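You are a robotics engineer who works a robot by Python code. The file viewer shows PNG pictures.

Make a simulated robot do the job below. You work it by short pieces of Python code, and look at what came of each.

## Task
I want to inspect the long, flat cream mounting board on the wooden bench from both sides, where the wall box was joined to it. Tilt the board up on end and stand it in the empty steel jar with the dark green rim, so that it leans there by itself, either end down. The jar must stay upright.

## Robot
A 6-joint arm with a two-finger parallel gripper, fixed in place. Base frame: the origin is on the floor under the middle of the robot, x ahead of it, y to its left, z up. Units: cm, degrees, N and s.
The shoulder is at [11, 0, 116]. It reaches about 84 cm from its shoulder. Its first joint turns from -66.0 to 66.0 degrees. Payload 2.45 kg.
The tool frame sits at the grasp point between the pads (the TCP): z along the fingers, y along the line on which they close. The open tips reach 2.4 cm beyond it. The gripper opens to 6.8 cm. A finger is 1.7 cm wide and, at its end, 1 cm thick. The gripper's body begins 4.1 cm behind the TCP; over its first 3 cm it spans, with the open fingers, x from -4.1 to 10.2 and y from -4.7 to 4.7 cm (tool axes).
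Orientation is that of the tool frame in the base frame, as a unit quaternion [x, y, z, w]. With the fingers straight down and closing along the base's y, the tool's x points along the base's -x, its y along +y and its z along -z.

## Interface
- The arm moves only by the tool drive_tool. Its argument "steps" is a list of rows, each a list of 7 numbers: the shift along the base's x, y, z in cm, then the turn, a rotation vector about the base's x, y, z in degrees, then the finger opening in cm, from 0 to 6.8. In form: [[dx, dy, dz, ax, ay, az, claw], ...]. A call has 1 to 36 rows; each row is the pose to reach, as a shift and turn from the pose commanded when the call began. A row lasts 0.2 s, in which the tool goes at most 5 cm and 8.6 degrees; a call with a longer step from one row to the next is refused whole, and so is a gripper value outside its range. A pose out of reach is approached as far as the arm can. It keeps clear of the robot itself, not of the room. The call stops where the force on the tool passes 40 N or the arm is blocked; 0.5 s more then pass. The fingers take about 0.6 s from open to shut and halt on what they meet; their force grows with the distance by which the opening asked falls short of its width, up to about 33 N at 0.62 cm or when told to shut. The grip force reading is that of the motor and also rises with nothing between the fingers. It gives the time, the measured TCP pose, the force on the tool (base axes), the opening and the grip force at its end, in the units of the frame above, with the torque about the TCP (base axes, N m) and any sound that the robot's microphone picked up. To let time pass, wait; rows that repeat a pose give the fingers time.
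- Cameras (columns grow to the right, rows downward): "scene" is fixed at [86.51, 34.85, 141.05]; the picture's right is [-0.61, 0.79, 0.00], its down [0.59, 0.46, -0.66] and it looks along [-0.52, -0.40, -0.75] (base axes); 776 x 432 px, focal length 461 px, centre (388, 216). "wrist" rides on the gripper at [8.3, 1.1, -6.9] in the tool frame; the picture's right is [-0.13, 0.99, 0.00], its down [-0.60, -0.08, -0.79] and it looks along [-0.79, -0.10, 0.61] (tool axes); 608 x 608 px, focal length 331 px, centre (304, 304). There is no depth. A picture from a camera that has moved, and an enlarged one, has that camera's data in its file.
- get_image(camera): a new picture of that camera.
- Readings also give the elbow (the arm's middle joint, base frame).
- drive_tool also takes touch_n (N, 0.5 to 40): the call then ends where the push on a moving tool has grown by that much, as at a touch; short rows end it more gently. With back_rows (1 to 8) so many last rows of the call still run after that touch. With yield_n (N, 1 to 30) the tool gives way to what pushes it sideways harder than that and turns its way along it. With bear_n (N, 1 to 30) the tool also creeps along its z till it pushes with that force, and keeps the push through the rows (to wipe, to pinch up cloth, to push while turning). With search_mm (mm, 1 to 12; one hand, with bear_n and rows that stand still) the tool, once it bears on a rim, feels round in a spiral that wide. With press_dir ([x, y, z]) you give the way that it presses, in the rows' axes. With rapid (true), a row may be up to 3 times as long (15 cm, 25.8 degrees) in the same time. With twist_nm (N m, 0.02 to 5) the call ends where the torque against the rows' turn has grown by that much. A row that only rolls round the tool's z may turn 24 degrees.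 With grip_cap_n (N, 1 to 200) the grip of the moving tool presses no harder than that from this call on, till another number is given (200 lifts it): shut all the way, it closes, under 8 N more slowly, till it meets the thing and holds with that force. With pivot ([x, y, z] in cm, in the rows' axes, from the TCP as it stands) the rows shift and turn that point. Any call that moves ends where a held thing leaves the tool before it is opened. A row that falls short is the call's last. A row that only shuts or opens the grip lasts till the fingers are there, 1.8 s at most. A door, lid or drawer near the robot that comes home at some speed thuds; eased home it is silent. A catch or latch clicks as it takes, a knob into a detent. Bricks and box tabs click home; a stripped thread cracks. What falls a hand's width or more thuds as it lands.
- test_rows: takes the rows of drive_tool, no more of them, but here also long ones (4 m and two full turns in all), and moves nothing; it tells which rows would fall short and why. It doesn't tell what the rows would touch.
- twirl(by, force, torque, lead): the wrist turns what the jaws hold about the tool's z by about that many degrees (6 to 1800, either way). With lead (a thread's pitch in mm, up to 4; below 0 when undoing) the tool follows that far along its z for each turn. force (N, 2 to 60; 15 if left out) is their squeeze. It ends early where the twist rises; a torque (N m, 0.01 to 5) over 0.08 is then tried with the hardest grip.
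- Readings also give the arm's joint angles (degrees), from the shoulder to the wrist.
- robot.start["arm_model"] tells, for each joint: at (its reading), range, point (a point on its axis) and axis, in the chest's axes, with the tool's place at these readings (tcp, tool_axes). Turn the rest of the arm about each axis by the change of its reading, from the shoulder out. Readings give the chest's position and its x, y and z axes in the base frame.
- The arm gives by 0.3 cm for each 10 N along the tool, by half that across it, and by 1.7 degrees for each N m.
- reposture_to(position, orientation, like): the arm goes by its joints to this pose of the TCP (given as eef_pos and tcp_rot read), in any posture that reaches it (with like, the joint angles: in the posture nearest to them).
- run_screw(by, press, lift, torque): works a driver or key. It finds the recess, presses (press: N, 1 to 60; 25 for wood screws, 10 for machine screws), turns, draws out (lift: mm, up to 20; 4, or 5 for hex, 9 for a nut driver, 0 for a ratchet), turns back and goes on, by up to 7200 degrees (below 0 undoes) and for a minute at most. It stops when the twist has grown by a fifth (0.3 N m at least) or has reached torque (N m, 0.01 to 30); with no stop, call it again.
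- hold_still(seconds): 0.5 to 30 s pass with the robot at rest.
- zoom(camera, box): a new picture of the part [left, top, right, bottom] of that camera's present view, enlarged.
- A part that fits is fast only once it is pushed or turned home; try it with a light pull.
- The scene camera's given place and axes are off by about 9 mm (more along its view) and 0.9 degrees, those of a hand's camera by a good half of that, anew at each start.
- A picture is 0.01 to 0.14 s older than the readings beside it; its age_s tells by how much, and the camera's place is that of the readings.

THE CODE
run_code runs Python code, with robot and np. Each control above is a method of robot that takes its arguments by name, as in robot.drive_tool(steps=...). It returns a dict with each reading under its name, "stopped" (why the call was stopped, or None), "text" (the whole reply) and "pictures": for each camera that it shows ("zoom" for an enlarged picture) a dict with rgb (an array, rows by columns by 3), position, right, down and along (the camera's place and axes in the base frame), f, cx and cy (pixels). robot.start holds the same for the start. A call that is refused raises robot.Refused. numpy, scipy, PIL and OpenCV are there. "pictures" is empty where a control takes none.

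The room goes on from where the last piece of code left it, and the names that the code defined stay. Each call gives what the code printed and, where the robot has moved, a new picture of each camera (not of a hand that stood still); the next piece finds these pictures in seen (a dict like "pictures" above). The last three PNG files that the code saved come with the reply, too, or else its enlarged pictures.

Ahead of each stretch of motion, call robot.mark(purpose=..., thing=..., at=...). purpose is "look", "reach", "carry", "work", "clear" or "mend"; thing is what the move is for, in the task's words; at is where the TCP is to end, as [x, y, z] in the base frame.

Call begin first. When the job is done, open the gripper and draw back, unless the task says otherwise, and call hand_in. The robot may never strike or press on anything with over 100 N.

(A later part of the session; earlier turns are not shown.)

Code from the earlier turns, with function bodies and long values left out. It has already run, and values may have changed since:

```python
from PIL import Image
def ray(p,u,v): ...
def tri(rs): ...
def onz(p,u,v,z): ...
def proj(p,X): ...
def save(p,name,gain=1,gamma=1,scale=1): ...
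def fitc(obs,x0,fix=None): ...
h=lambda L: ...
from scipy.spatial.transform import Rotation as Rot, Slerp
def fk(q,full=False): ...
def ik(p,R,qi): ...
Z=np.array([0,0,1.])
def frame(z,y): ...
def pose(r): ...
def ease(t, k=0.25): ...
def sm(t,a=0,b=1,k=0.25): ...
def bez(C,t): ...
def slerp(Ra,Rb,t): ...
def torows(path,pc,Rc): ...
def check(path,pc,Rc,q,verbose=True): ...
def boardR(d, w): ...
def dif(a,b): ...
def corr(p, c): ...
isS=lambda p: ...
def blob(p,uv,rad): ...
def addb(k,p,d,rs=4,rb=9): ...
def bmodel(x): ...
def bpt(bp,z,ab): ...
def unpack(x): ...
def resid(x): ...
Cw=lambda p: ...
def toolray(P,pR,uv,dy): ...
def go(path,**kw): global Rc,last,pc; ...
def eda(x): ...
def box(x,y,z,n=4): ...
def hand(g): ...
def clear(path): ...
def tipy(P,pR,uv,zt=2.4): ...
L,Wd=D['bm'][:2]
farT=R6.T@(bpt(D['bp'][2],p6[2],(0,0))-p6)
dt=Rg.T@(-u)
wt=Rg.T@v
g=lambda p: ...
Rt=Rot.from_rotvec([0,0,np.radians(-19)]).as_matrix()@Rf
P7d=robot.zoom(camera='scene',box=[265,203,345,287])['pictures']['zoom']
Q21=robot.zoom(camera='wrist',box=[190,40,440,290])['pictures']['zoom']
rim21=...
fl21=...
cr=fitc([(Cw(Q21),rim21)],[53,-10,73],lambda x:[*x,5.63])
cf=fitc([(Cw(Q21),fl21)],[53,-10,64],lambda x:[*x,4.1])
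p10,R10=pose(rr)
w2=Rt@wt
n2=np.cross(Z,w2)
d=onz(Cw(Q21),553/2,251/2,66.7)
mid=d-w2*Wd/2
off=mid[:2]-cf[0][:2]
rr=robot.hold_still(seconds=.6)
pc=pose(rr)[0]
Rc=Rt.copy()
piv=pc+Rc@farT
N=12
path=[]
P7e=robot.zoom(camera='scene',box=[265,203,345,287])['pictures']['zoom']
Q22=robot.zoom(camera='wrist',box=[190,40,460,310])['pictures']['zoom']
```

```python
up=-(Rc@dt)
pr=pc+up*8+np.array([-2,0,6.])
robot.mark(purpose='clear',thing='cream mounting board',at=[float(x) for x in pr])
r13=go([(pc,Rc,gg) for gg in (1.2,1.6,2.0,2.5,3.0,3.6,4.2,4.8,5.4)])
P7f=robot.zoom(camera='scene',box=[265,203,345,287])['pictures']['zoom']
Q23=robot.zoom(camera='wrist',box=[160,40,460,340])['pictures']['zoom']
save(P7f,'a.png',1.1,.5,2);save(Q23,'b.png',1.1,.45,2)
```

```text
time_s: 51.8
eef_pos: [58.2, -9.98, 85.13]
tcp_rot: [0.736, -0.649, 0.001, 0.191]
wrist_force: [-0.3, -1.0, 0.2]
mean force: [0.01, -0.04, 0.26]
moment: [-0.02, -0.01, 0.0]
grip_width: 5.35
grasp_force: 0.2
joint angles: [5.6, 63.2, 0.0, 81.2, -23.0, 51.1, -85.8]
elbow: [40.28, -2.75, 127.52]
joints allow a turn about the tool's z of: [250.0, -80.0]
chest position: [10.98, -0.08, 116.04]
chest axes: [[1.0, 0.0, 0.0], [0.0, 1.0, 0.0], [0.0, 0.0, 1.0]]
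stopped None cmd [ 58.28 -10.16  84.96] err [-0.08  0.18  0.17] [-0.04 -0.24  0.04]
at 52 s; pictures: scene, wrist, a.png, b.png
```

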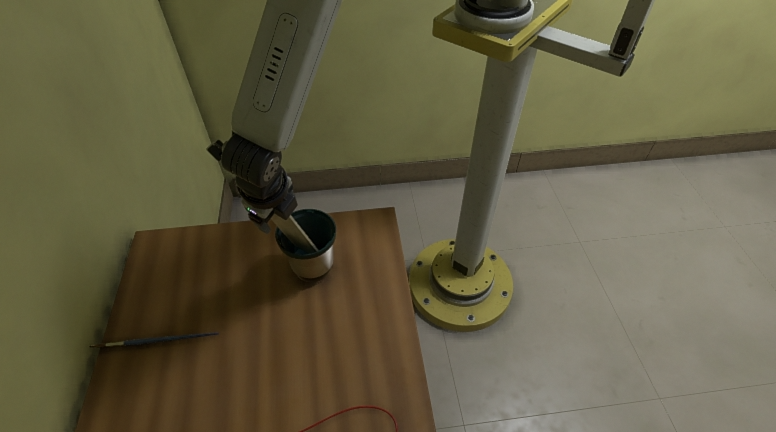

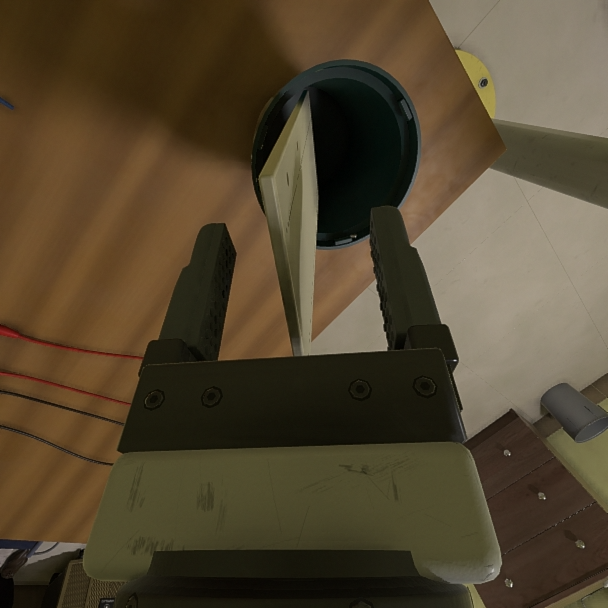

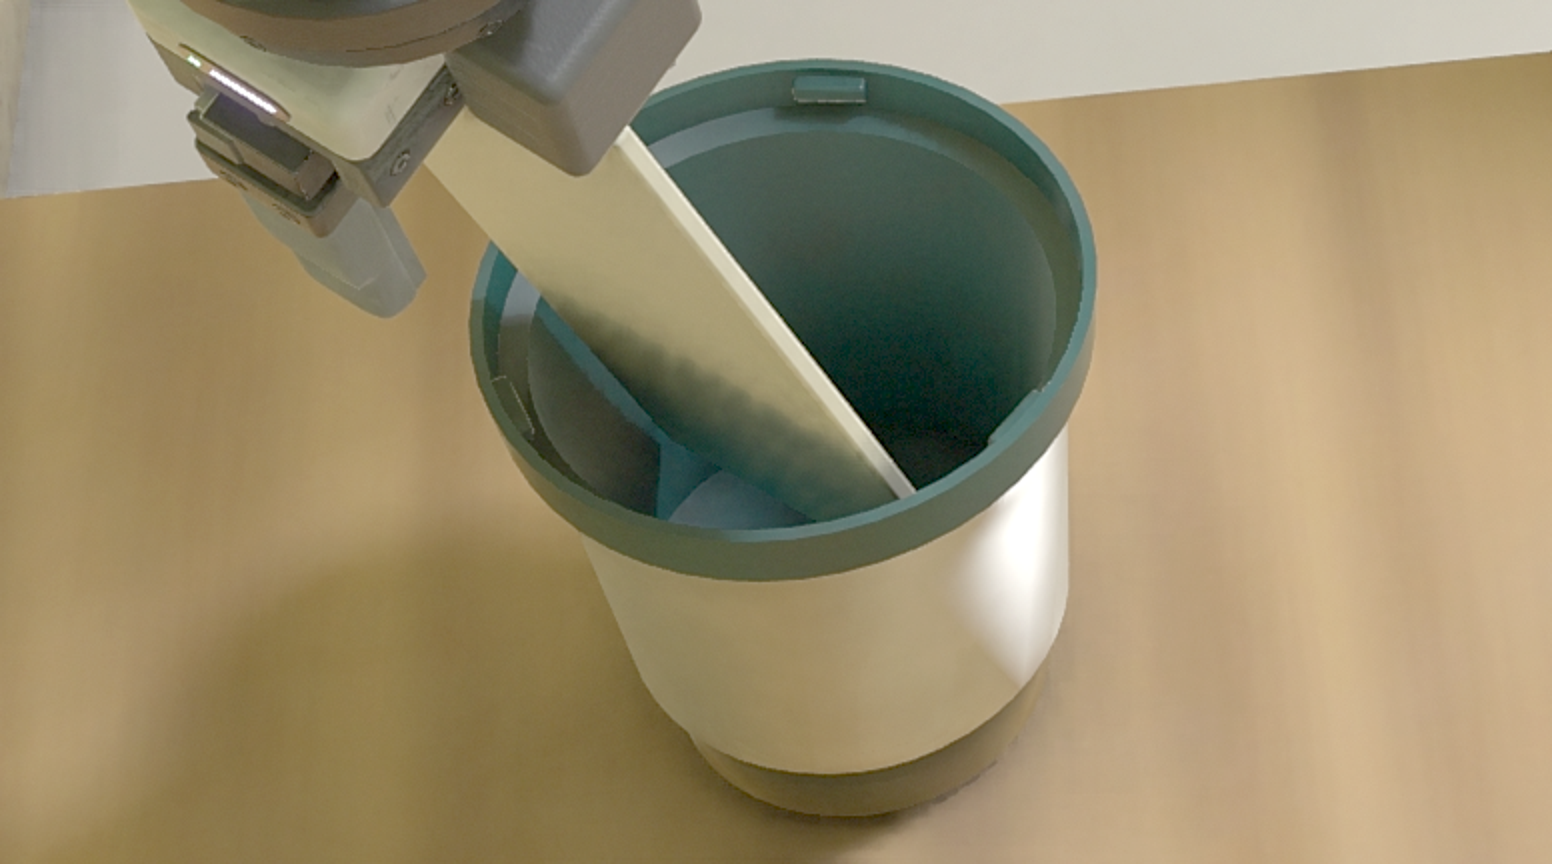

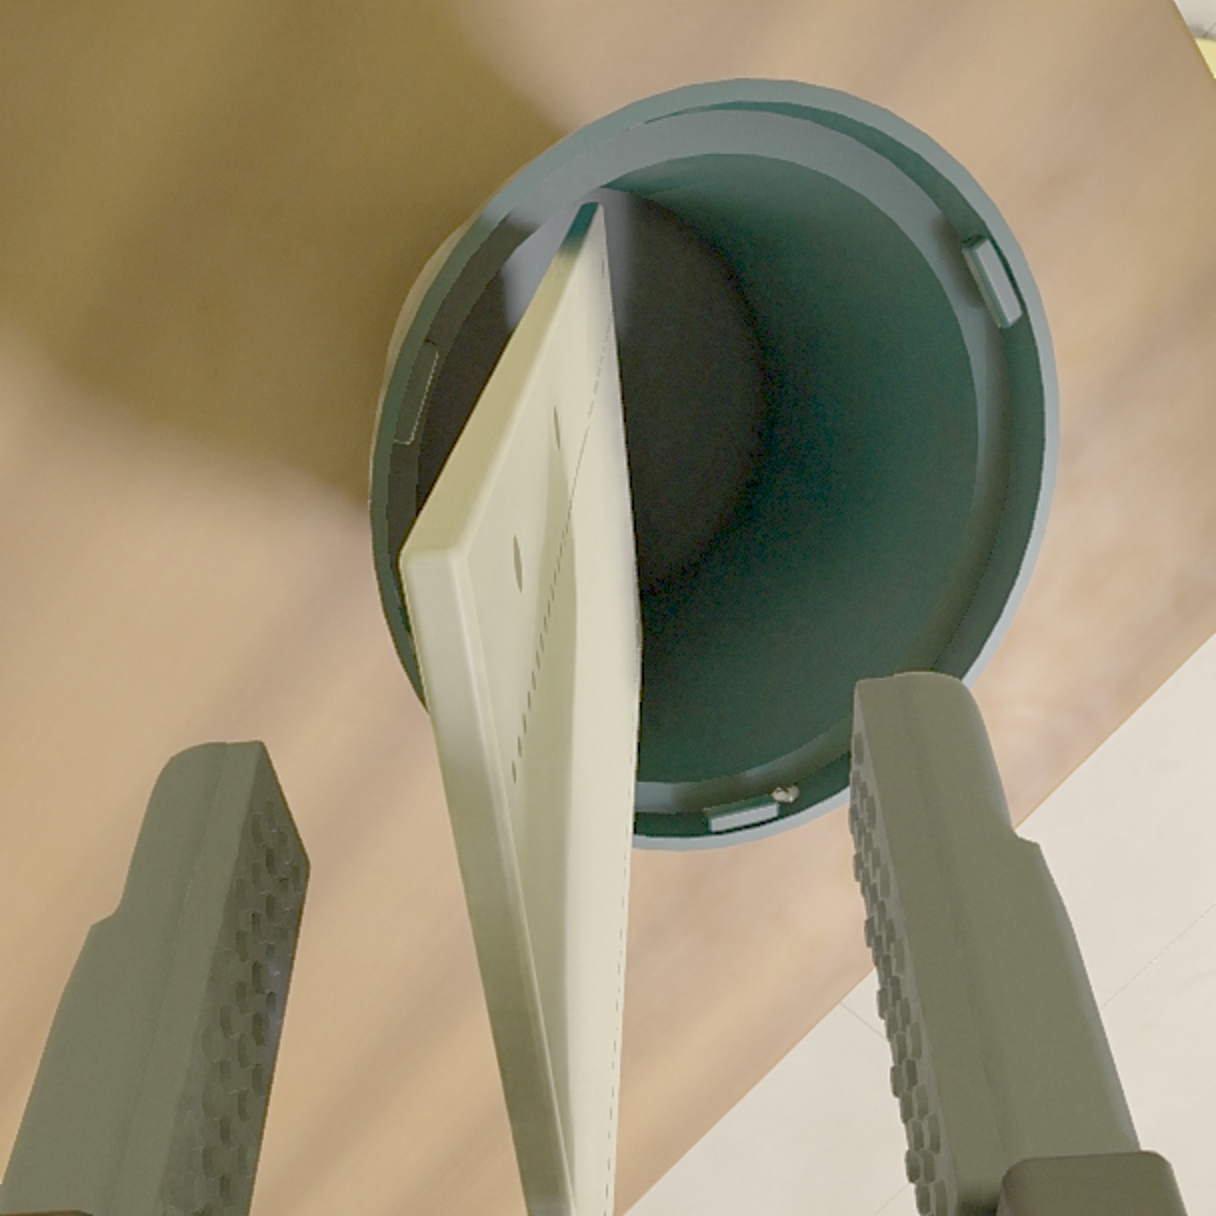

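```python
N=10
path=[(bez([pc,pc+up*8,pr],float(ease(t))),Rc,5.4+1.4*float(sm(t,0,.4))) for t in np.arange(1,N+1)/N]
check(path,pc,Rc,r13['joint angles'],False)
r14=go(path)
F1=robot.zoom(camera='scene',box=[220,170,380,290])['pictures']['zoom']
robot.hold_still(seconds=2.0)
F2=robot.zoom(camera='scene',box=[220,170,380,290])['pictures']['zoom']
print('changed px',dif(F1,F2))
save(F2,'a.png',1.1,.6,2)
```

```text
max step 1.9301304130678347 0
time_s: 54.1
eef_pos: [58.48, -9.93, 98.99]
tcp_rot: [0.736, -0.649, 0.001, 0.19]
wrist_force: [0.0, -0.2, 0.4]
moment: [-0.03, 0.0, 0.01]
grip_width: 6.53
grasp_force: 0.1
joint angles: [5.4, 45.6, 0.0, 86.5, -20.0, 62.6, -91.0]
elbow: [35.61, -2.27, 136.02]
joints allow a turn about the tool's z of: [260.0, -80.0]
chest position: [10.98, -0.08, 116.04]
chest axes: [[1.0, 0.0, 0.0], [0.0, 1.0, 0.0], [0.0, 0.0, 1.0]]
stopped None cmd [58.54 -9.96 98.63] err [-0.06  0.03  0.36] [ 0.04 -0.32  0.04]
changed px 0
at 56 s; pictures: scene, wrist, a.png
```

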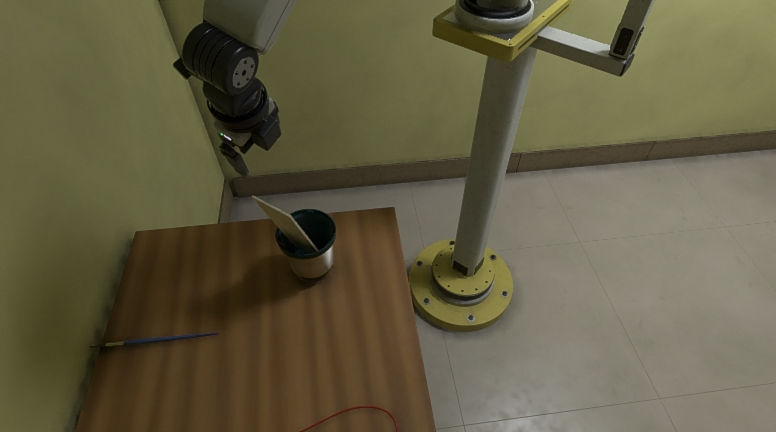

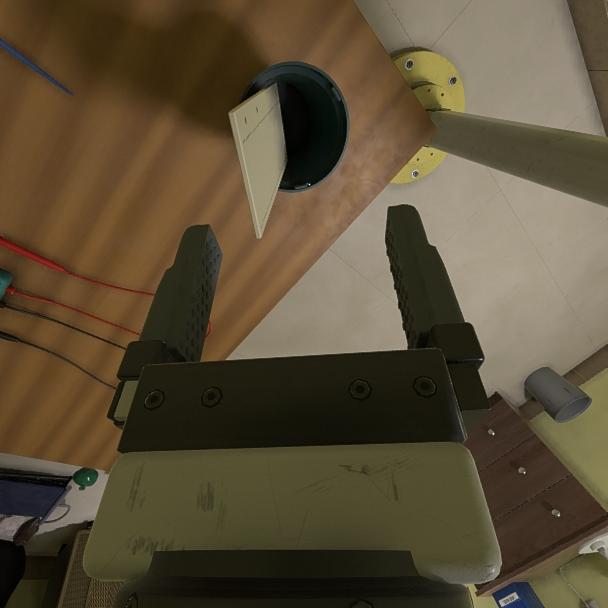

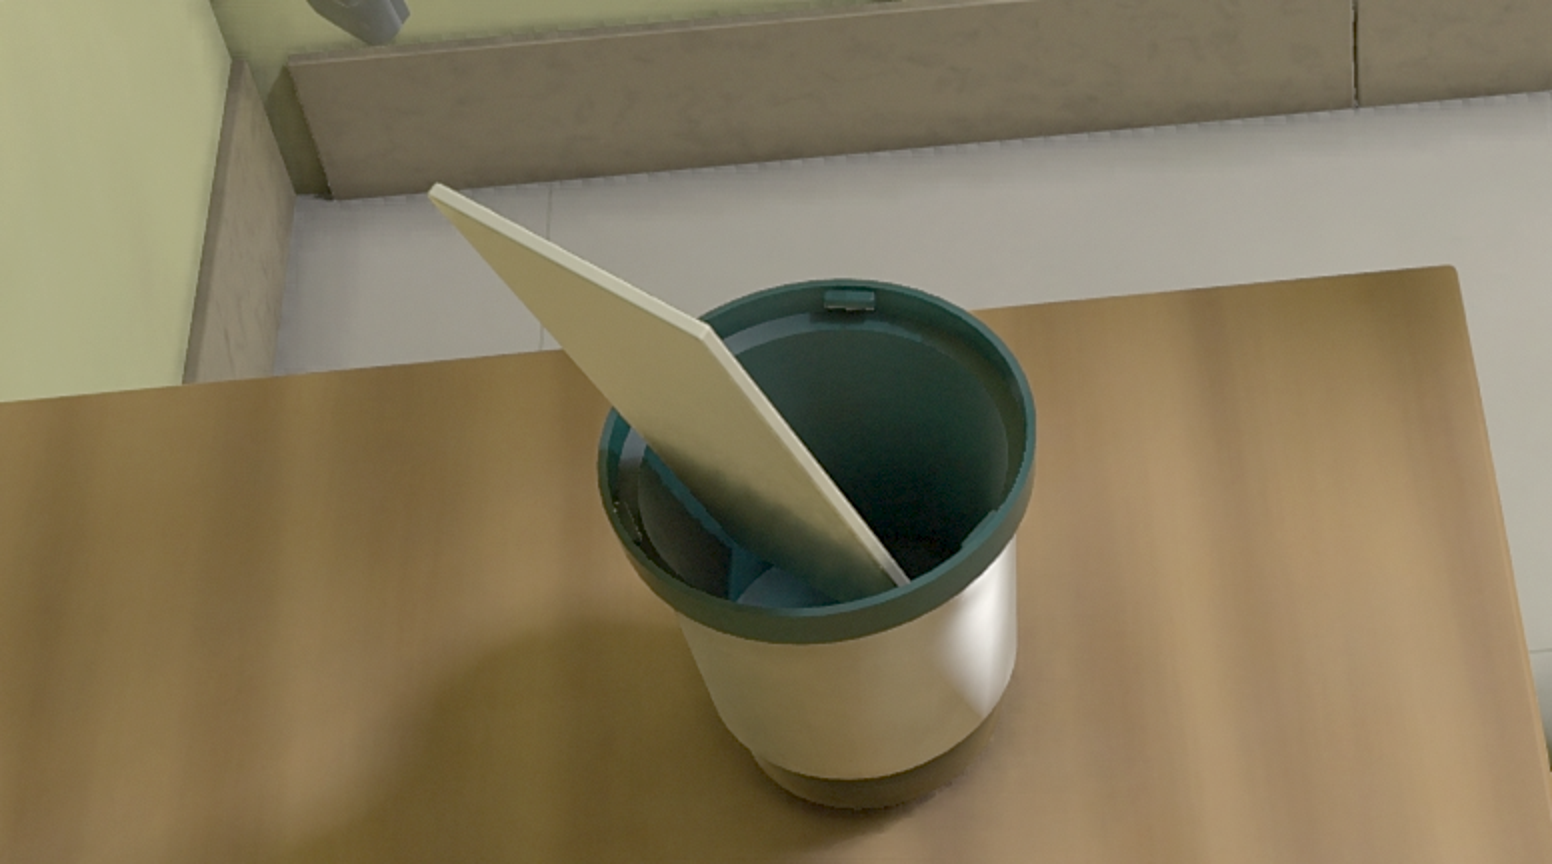

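Request:
hand_in()

```text
Handed in.
```

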